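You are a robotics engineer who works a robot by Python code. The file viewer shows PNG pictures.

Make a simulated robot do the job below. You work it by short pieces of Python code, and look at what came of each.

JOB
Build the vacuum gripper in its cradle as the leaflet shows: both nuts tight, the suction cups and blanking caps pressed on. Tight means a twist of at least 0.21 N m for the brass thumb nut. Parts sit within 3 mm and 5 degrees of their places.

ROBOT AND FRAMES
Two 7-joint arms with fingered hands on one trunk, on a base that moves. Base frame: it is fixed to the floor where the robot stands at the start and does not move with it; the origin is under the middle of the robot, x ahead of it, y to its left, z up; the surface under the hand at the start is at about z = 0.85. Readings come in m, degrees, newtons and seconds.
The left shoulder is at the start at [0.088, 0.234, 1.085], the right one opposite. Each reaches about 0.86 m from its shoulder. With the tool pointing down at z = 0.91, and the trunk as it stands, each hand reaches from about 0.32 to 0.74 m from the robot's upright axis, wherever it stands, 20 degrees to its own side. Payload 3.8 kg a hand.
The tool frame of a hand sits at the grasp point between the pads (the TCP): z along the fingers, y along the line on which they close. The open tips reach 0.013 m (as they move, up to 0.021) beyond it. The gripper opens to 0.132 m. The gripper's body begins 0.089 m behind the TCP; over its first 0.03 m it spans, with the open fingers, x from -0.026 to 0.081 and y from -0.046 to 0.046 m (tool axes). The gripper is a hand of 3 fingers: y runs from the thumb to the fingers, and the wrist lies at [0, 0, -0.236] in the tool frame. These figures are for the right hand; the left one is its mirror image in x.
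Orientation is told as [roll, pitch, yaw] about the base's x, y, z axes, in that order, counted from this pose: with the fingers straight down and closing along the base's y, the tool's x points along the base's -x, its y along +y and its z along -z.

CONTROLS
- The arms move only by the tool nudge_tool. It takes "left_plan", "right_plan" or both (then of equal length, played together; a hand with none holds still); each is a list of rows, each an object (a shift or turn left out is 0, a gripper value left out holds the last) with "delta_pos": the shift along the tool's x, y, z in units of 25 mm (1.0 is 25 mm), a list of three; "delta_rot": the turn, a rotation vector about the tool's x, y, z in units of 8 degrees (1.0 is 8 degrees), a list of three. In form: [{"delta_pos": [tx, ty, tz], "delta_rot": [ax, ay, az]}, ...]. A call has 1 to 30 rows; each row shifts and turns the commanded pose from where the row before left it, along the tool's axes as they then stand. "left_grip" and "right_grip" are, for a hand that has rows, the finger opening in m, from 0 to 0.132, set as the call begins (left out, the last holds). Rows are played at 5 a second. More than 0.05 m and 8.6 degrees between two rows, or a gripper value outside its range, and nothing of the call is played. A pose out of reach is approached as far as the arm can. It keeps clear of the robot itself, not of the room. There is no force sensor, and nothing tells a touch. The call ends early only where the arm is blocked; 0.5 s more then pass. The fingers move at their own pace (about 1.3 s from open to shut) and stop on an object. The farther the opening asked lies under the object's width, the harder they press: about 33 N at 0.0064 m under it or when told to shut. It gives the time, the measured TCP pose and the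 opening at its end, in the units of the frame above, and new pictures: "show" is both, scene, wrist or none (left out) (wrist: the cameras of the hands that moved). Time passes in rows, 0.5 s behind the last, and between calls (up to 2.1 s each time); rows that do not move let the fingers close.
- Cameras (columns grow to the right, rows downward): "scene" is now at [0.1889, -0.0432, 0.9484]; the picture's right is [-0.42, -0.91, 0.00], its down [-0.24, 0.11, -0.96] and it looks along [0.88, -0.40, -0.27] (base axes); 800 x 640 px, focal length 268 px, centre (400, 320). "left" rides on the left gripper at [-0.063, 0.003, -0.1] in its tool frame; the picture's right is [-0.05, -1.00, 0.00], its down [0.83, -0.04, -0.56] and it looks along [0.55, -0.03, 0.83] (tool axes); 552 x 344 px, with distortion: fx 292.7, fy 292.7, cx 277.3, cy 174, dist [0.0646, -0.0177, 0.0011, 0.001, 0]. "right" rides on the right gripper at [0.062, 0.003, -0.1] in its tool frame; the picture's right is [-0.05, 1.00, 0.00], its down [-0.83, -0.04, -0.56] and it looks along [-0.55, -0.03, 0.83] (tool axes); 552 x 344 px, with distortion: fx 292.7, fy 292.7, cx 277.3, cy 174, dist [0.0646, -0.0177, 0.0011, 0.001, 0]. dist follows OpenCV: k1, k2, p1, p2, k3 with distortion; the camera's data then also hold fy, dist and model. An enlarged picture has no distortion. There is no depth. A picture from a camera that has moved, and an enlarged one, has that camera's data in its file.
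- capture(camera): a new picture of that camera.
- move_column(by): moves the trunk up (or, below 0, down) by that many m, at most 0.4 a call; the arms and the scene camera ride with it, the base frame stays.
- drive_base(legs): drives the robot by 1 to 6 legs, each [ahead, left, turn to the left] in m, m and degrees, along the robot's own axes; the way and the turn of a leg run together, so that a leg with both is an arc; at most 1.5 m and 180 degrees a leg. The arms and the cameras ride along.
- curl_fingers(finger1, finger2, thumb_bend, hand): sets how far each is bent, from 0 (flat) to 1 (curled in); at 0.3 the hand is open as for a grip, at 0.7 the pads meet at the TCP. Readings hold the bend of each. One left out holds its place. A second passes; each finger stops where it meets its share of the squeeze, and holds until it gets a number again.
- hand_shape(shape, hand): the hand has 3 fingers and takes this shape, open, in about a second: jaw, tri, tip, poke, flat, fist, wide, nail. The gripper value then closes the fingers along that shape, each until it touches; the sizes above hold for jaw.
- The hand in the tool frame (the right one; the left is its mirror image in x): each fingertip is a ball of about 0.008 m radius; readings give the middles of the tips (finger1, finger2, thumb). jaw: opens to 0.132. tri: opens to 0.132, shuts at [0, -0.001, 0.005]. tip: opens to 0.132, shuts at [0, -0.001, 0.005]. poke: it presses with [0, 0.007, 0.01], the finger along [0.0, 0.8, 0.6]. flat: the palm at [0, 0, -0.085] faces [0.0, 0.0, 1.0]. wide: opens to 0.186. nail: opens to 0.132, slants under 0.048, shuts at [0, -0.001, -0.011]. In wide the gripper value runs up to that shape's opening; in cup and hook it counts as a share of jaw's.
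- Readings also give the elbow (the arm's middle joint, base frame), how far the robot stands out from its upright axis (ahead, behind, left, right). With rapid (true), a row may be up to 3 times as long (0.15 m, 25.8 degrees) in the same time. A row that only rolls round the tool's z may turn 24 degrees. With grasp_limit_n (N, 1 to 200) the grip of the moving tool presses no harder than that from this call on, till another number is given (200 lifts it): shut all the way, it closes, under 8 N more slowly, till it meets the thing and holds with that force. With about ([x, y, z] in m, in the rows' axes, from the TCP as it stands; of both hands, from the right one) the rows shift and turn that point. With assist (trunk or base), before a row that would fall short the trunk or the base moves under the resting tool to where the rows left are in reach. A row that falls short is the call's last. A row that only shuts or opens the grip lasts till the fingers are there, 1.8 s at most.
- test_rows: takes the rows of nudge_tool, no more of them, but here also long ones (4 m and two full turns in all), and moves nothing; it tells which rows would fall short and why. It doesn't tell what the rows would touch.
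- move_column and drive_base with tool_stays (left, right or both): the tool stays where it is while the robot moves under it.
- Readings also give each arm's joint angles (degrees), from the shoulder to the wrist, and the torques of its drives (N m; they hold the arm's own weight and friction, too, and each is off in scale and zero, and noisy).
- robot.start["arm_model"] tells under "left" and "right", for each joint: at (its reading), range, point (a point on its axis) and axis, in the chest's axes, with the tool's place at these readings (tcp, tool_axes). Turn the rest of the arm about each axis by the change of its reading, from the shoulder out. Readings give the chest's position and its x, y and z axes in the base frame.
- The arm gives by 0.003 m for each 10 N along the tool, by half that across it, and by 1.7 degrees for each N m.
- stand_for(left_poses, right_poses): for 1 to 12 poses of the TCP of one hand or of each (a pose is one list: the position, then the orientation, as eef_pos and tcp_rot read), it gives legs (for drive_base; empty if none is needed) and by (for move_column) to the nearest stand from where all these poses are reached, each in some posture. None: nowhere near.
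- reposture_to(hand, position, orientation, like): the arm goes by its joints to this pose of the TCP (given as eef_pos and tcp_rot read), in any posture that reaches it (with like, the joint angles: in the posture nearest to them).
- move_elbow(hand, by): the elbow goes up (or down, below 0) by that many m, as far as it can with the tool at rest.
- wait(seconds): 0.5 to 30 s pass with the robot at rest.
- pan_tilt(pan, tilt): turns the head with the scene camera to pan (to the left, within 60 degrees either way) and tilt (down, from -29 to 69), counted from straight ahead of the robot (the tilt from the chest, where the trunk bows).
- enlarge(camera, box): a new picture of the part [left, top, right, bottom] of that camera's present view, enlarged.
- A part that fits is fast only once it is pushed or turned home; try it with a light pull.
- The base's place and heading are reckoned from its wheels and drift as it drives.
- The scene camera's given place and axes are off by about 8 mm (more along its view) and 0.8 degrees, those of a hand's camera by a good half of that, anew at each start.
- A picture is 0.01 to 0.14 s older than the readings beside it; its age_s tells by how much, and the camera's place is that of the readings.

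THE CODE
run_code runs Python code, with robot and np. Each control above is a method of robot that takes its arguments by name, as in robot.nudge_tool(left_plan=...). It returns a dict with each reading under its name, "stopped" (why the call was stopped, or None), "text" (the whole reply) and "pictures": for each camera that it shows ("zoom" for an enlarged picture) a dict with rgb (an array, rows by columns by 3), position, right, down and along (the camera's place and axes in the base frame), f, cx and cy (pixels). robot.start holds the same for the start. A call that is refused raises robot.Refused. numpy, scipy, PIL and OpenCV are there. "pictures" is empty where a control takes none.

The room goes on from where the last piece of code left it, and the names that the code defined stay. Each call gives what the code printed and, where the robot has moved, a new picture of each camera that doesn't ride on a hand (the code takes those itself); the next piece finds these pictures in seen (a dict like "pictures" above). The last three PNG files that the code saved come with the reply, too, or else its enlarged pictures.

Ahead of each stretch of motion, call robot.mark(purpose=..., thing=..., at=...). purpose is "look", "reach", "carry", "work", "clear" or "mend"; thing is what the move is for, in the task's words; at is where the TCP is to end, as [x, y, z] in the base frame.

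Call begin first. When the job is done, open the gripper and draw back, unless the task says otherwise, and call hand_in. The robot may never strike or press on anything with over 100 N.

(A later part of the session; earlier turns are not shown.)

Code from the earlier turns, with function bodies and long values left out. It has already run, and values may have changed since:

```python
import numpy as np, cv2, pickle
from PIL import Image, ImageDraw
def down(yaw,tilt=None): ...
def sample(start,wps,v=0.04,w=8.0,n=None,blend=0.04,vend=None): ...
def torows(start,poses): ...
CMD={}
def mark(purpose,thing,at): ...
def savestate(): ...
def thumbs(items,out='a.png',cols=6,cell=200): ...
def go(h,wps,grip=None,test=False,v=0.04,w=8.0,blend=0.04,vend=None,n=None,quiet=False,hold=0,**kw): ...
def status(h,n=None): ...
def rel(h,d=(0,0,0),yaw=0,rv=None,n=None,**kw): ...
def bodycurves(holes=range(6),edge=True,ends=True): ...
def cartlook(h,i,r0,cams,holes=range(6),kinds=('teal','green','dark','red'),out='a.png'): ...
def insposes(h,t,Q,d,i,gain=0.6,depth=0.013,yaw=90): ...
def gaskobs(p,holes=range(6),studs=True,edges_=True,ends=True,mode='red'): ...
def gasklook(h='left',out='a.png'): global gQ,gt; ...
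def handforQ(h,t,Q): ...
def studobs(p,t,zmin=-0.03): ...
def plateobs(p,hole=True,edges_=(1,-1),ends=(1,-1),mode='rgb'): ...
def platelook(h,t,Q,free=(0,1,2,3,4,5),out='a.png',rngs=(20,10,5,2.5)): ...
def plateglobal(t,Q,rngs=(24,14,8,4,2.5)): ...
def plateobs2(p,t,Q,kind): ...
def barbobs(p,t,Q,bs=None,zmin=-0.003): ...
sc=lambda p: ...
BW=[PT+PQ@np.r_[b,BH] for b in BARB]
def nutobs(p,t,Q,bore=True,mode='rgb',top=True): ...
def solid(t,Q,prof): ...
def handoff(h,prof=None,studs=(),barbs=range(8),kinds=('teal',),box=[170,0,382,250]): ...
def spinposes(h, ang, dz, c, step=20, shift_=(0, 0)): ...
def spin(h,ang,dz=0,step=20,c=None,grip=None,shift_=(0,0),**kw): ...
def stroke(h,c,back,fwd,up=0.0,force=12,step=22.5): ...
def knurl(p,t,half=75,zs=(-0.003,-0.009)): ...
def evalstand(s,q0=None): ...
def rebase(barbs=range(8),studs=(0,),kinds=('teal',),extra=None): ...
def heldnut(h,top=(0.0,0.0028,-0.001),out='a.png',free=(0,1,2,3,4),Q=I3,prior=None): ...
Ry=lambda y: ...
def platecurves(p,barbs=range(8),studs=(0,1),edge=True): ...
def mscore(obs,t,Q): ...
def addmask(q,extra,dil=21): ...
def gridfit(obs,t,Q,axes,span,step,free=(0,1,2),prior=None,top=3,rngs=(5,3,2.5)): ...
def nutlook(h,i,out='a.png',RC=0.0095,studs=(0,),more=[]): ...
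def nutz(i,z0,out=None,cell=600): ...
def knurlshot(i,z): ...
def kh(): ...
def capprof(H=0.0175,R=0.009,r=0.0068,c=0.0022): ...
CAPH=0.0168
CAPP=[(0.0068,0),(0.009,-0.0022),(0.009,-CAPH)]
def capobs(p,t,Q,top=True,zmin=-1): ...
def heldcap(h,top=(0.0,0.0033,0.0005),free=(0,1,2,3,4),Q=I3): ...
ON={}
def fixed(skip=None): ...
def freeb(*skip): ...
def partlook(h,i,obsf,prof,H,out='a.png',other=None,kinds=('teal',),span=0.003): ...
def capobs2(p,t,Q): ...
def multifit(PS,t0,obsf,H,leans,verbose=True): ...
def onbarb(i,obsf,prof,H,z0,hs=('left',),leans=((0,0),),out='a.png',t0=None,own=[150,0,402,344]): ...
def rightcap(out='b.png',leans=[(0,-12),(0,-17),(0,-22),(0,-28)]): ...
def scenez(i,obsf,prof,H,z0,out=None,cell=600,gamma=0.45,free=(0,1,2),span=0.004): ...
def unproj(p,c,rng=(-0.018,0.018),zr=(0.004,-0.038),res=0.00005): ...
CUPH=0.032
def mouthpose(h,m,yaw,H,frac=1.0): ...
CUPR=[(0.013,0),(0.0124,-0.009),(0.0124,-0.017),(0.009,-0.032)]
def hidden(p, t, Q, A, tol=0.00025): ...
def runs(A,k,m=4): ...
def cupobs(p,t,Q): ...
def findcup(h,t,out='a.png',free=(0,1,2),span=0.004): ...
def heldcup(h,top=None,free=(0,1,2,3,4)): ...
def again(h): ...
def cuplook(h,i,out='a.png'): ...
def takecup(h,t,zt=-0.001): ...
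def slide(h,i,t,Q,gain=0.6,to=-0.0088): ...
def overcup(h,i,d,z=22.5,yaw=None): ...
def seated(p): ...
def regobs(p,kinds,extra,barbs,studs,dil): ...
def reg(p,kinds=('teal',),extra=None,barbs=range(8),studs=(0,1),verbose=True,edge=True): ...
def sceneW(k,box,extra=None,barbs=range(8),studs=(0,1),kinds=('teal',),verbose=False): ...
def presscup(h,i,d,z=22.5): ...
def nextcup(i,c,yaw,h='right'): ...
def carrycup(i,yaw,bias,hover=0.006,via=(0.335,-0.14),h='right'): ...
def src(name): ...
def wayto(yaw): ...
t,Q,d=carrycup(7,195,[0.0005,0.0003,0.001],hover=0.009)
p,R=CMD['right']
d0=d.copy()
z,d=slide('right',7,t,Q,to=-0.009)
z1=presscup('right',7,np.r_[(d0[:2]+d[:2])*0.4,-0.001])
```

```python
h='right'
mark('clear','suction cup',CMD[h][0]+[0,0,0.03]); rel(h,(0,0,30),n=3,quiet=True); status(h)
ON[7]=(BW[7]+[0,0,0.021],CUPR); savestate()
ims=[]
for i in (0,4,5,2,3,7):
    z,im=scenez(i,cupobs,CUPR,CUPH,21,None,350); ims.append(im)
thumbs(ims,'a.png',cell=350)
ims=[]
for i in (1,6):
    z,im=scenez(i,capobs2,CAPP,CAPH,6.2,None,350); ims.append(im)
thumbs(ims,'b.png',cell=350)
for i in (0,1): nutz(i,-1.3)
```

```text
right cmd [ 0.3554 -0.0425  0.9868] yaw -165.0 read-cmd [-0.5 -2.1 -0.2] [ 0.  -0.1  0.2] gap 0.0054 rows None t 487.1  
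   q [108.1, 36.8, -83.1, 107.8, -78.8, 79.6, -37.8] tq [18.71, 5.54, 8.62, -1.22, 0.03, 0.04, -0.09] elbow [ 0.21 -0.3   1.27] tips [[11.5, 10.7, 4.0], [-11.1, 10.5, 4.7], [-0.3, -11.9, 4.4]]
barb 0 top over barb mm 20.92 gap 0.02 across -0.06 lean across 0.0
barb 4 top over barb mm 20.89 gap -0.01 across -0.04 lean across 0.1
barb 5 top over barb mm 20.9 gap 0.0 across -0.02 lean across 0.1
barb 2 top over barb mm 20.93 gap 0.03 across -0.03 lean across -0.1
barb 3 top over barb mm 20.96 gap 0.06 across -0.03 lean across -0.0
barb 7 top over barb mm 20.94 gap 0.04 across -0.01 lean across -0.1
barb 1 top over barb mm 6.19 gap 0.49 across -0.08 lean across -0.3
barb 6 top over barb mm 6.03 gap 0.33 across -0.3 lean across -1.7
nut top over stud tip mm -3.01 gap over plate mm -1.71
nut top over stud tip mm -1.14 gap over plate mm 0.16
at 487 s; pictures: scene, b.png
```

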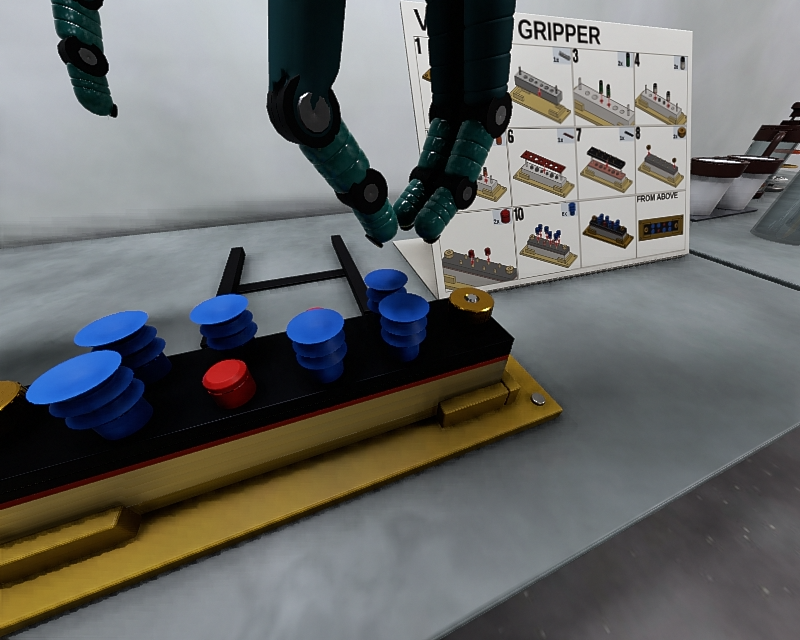

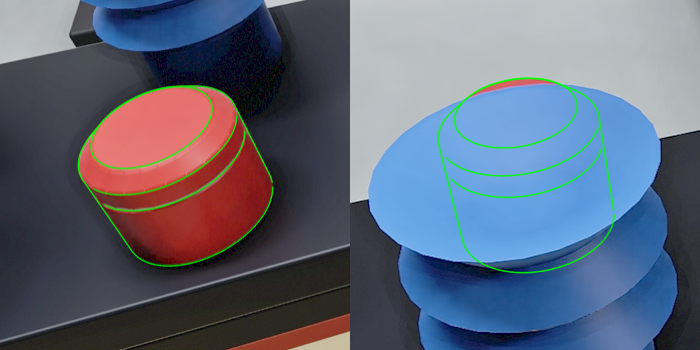

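```python
w=[([0.357,-0.05,1.03],down(188),0.03),([0.36,-0.11,1.08],down(140))]
PO=sample(CMD[h],w); tx=robot.test_rows(right_plan=torows(CMD[h],PO))['text'].split('\n')[0]; print(tx)
if 'every row' in tx:
    mark('clear','vacuum gripper',[0.36,-0.11,1.08]); go(h,w,grip=0.08)
    a=robot.capture(camera='right')['pictures']['right']['rgb']; b=robot.capture(camera='left')['pictures']['left']['rgb']
    Image.fromarray(a).resize((1104,688),Image.LANCZOS).save('a.png'); Image.fromarray(b).resize((1104,688),Image.LANCZOS).save('b.png')
```

```text
every row is in reach
right cmd [ 0.36 -0.11  1.08] yaw 140.0 read-cmd [-0.  -0.9  0.1] [-0.1 -0.1  0. ] gap 0.079 rows 10 t 489.3  
   q [116.7, 48.7, -82.7, 104.8, -66.9, 85.2, 4.4] tq [18.07, 4.71, 7.75, -2.25, -0.01, 0.06, -0.01] elbow [ 0.16 -0.34  1.33] tips [[11.5, 47.8, 4.6], [-12.1, 47.5, 4.9], [-0.2, -49.7, 3.4]]
at 489 s; pictures: scene, a.png, b.png
```

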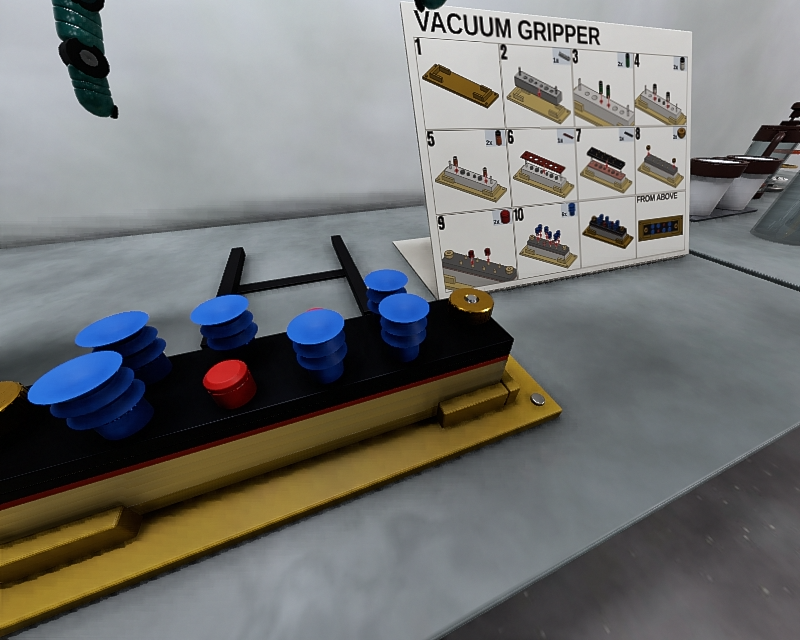

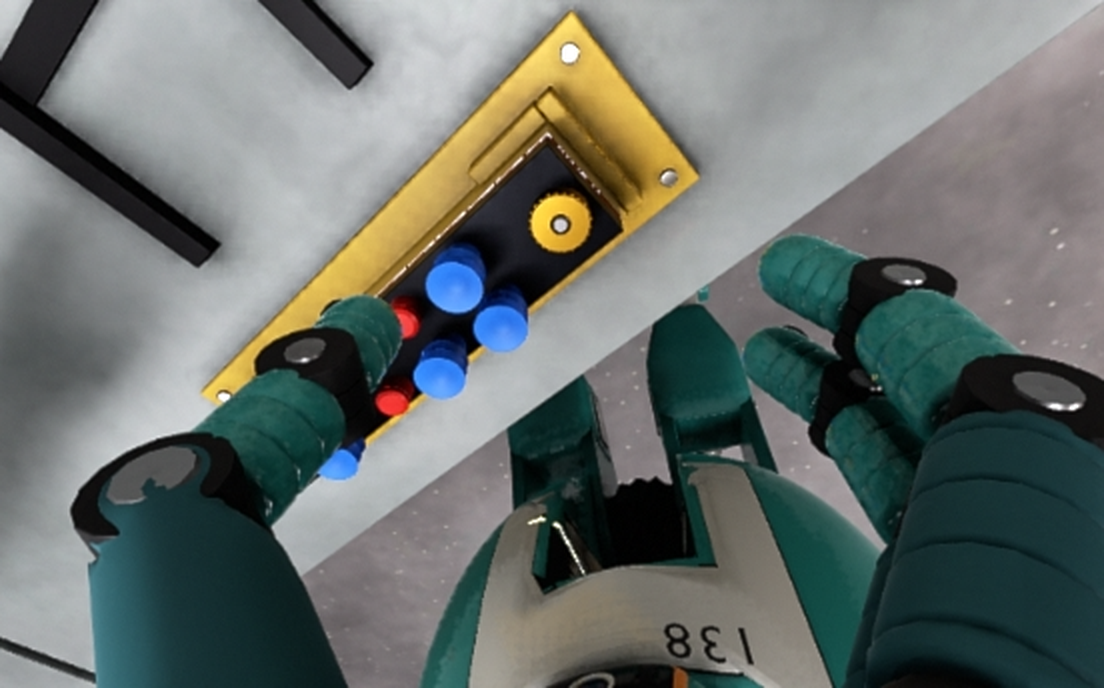

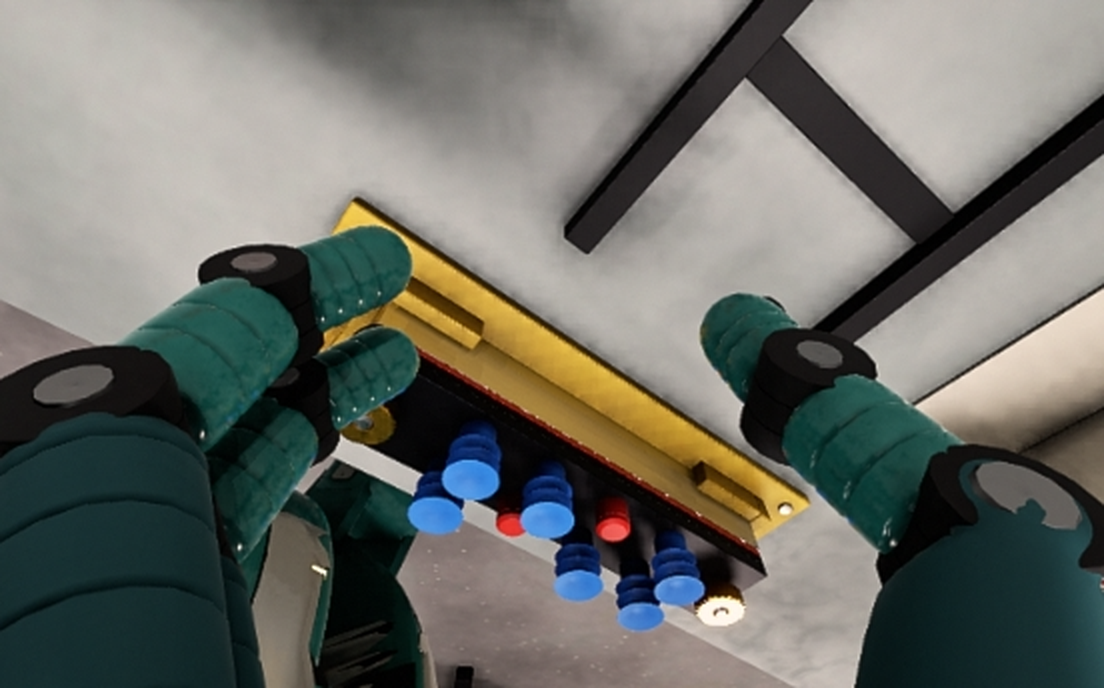

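```python
a=robot.enlarge(camera='scene',box=[560,180,700,280])['pictures']['zoom']['rgb']; Image.fromarray(a).save('a.png')
b=robot.enlarge(camera='left',box=[150,170,400,326])['pictures']['zoom']['rgb']; Image.fromarray((255*(b/255.)**0.7).astype('uint8')).resize((1104,688),Image.LANCZOS).save('b.png')
c_=robot.enlarge(camera='scene',box=[420,20,700,300])['pictures']['zoom']['rgb']; Image.fromarray(c_).resize((1000,1000),Image.LANCZOS).save('c.png')
print(a.shape,b.shape,c_.shape)
```

```text
(640, 800, 3) (347, 552, 3) (640, 800, 3)
at 489 s; pictures: a.png, b.png, c.png
```

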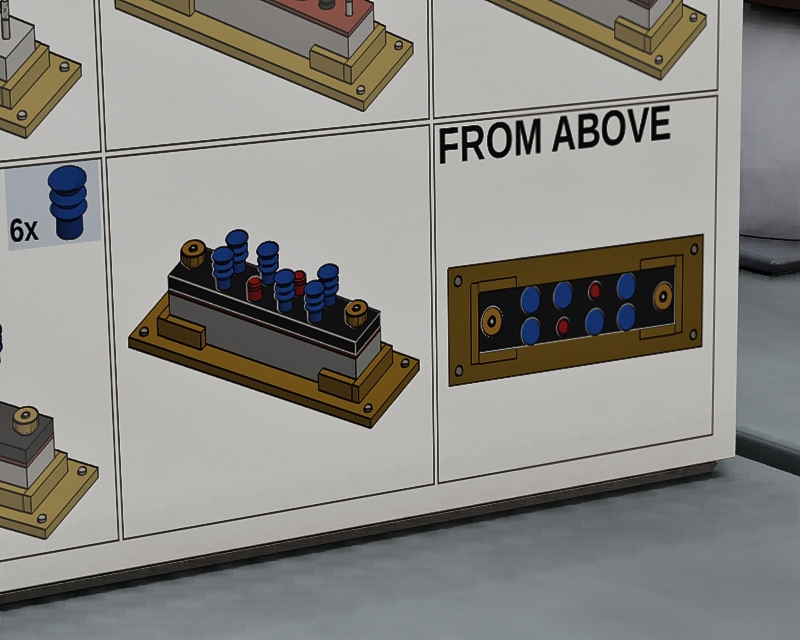

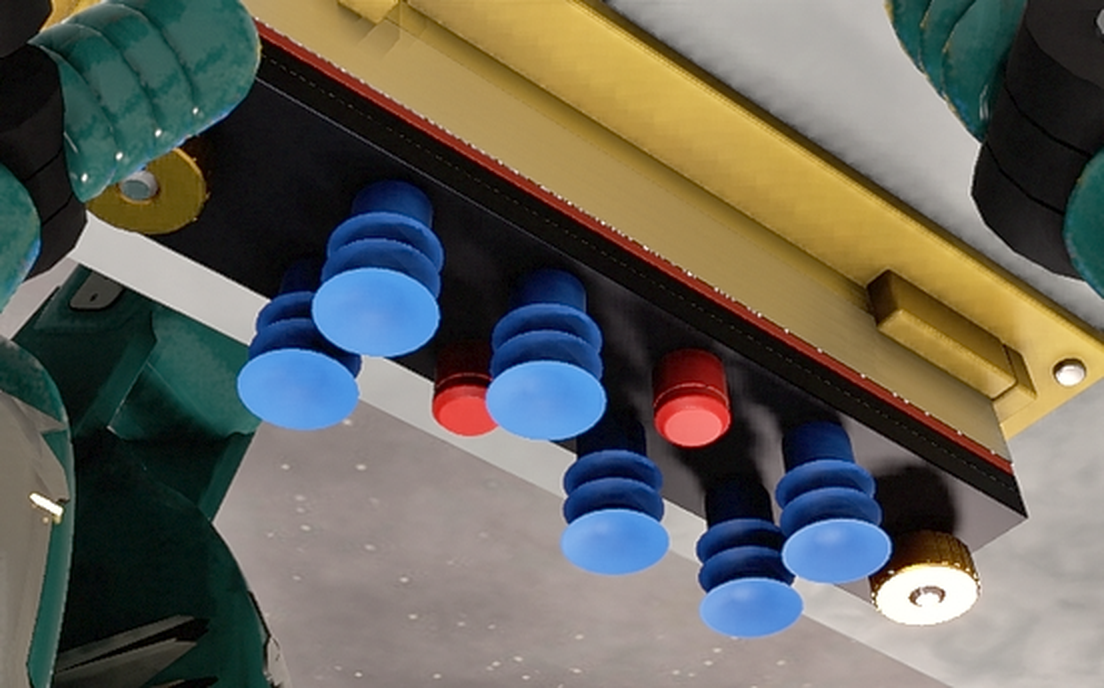

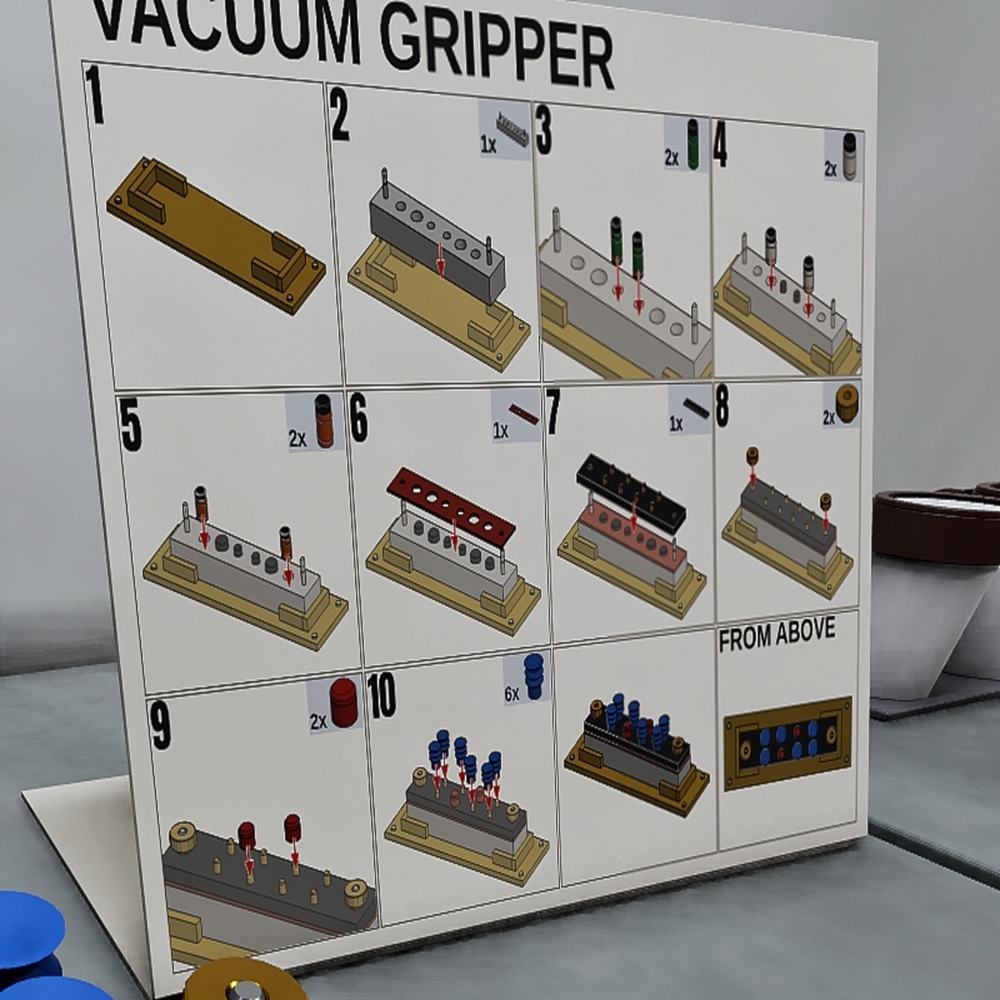

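Request:
hand_in()

```text
Handed in.
```

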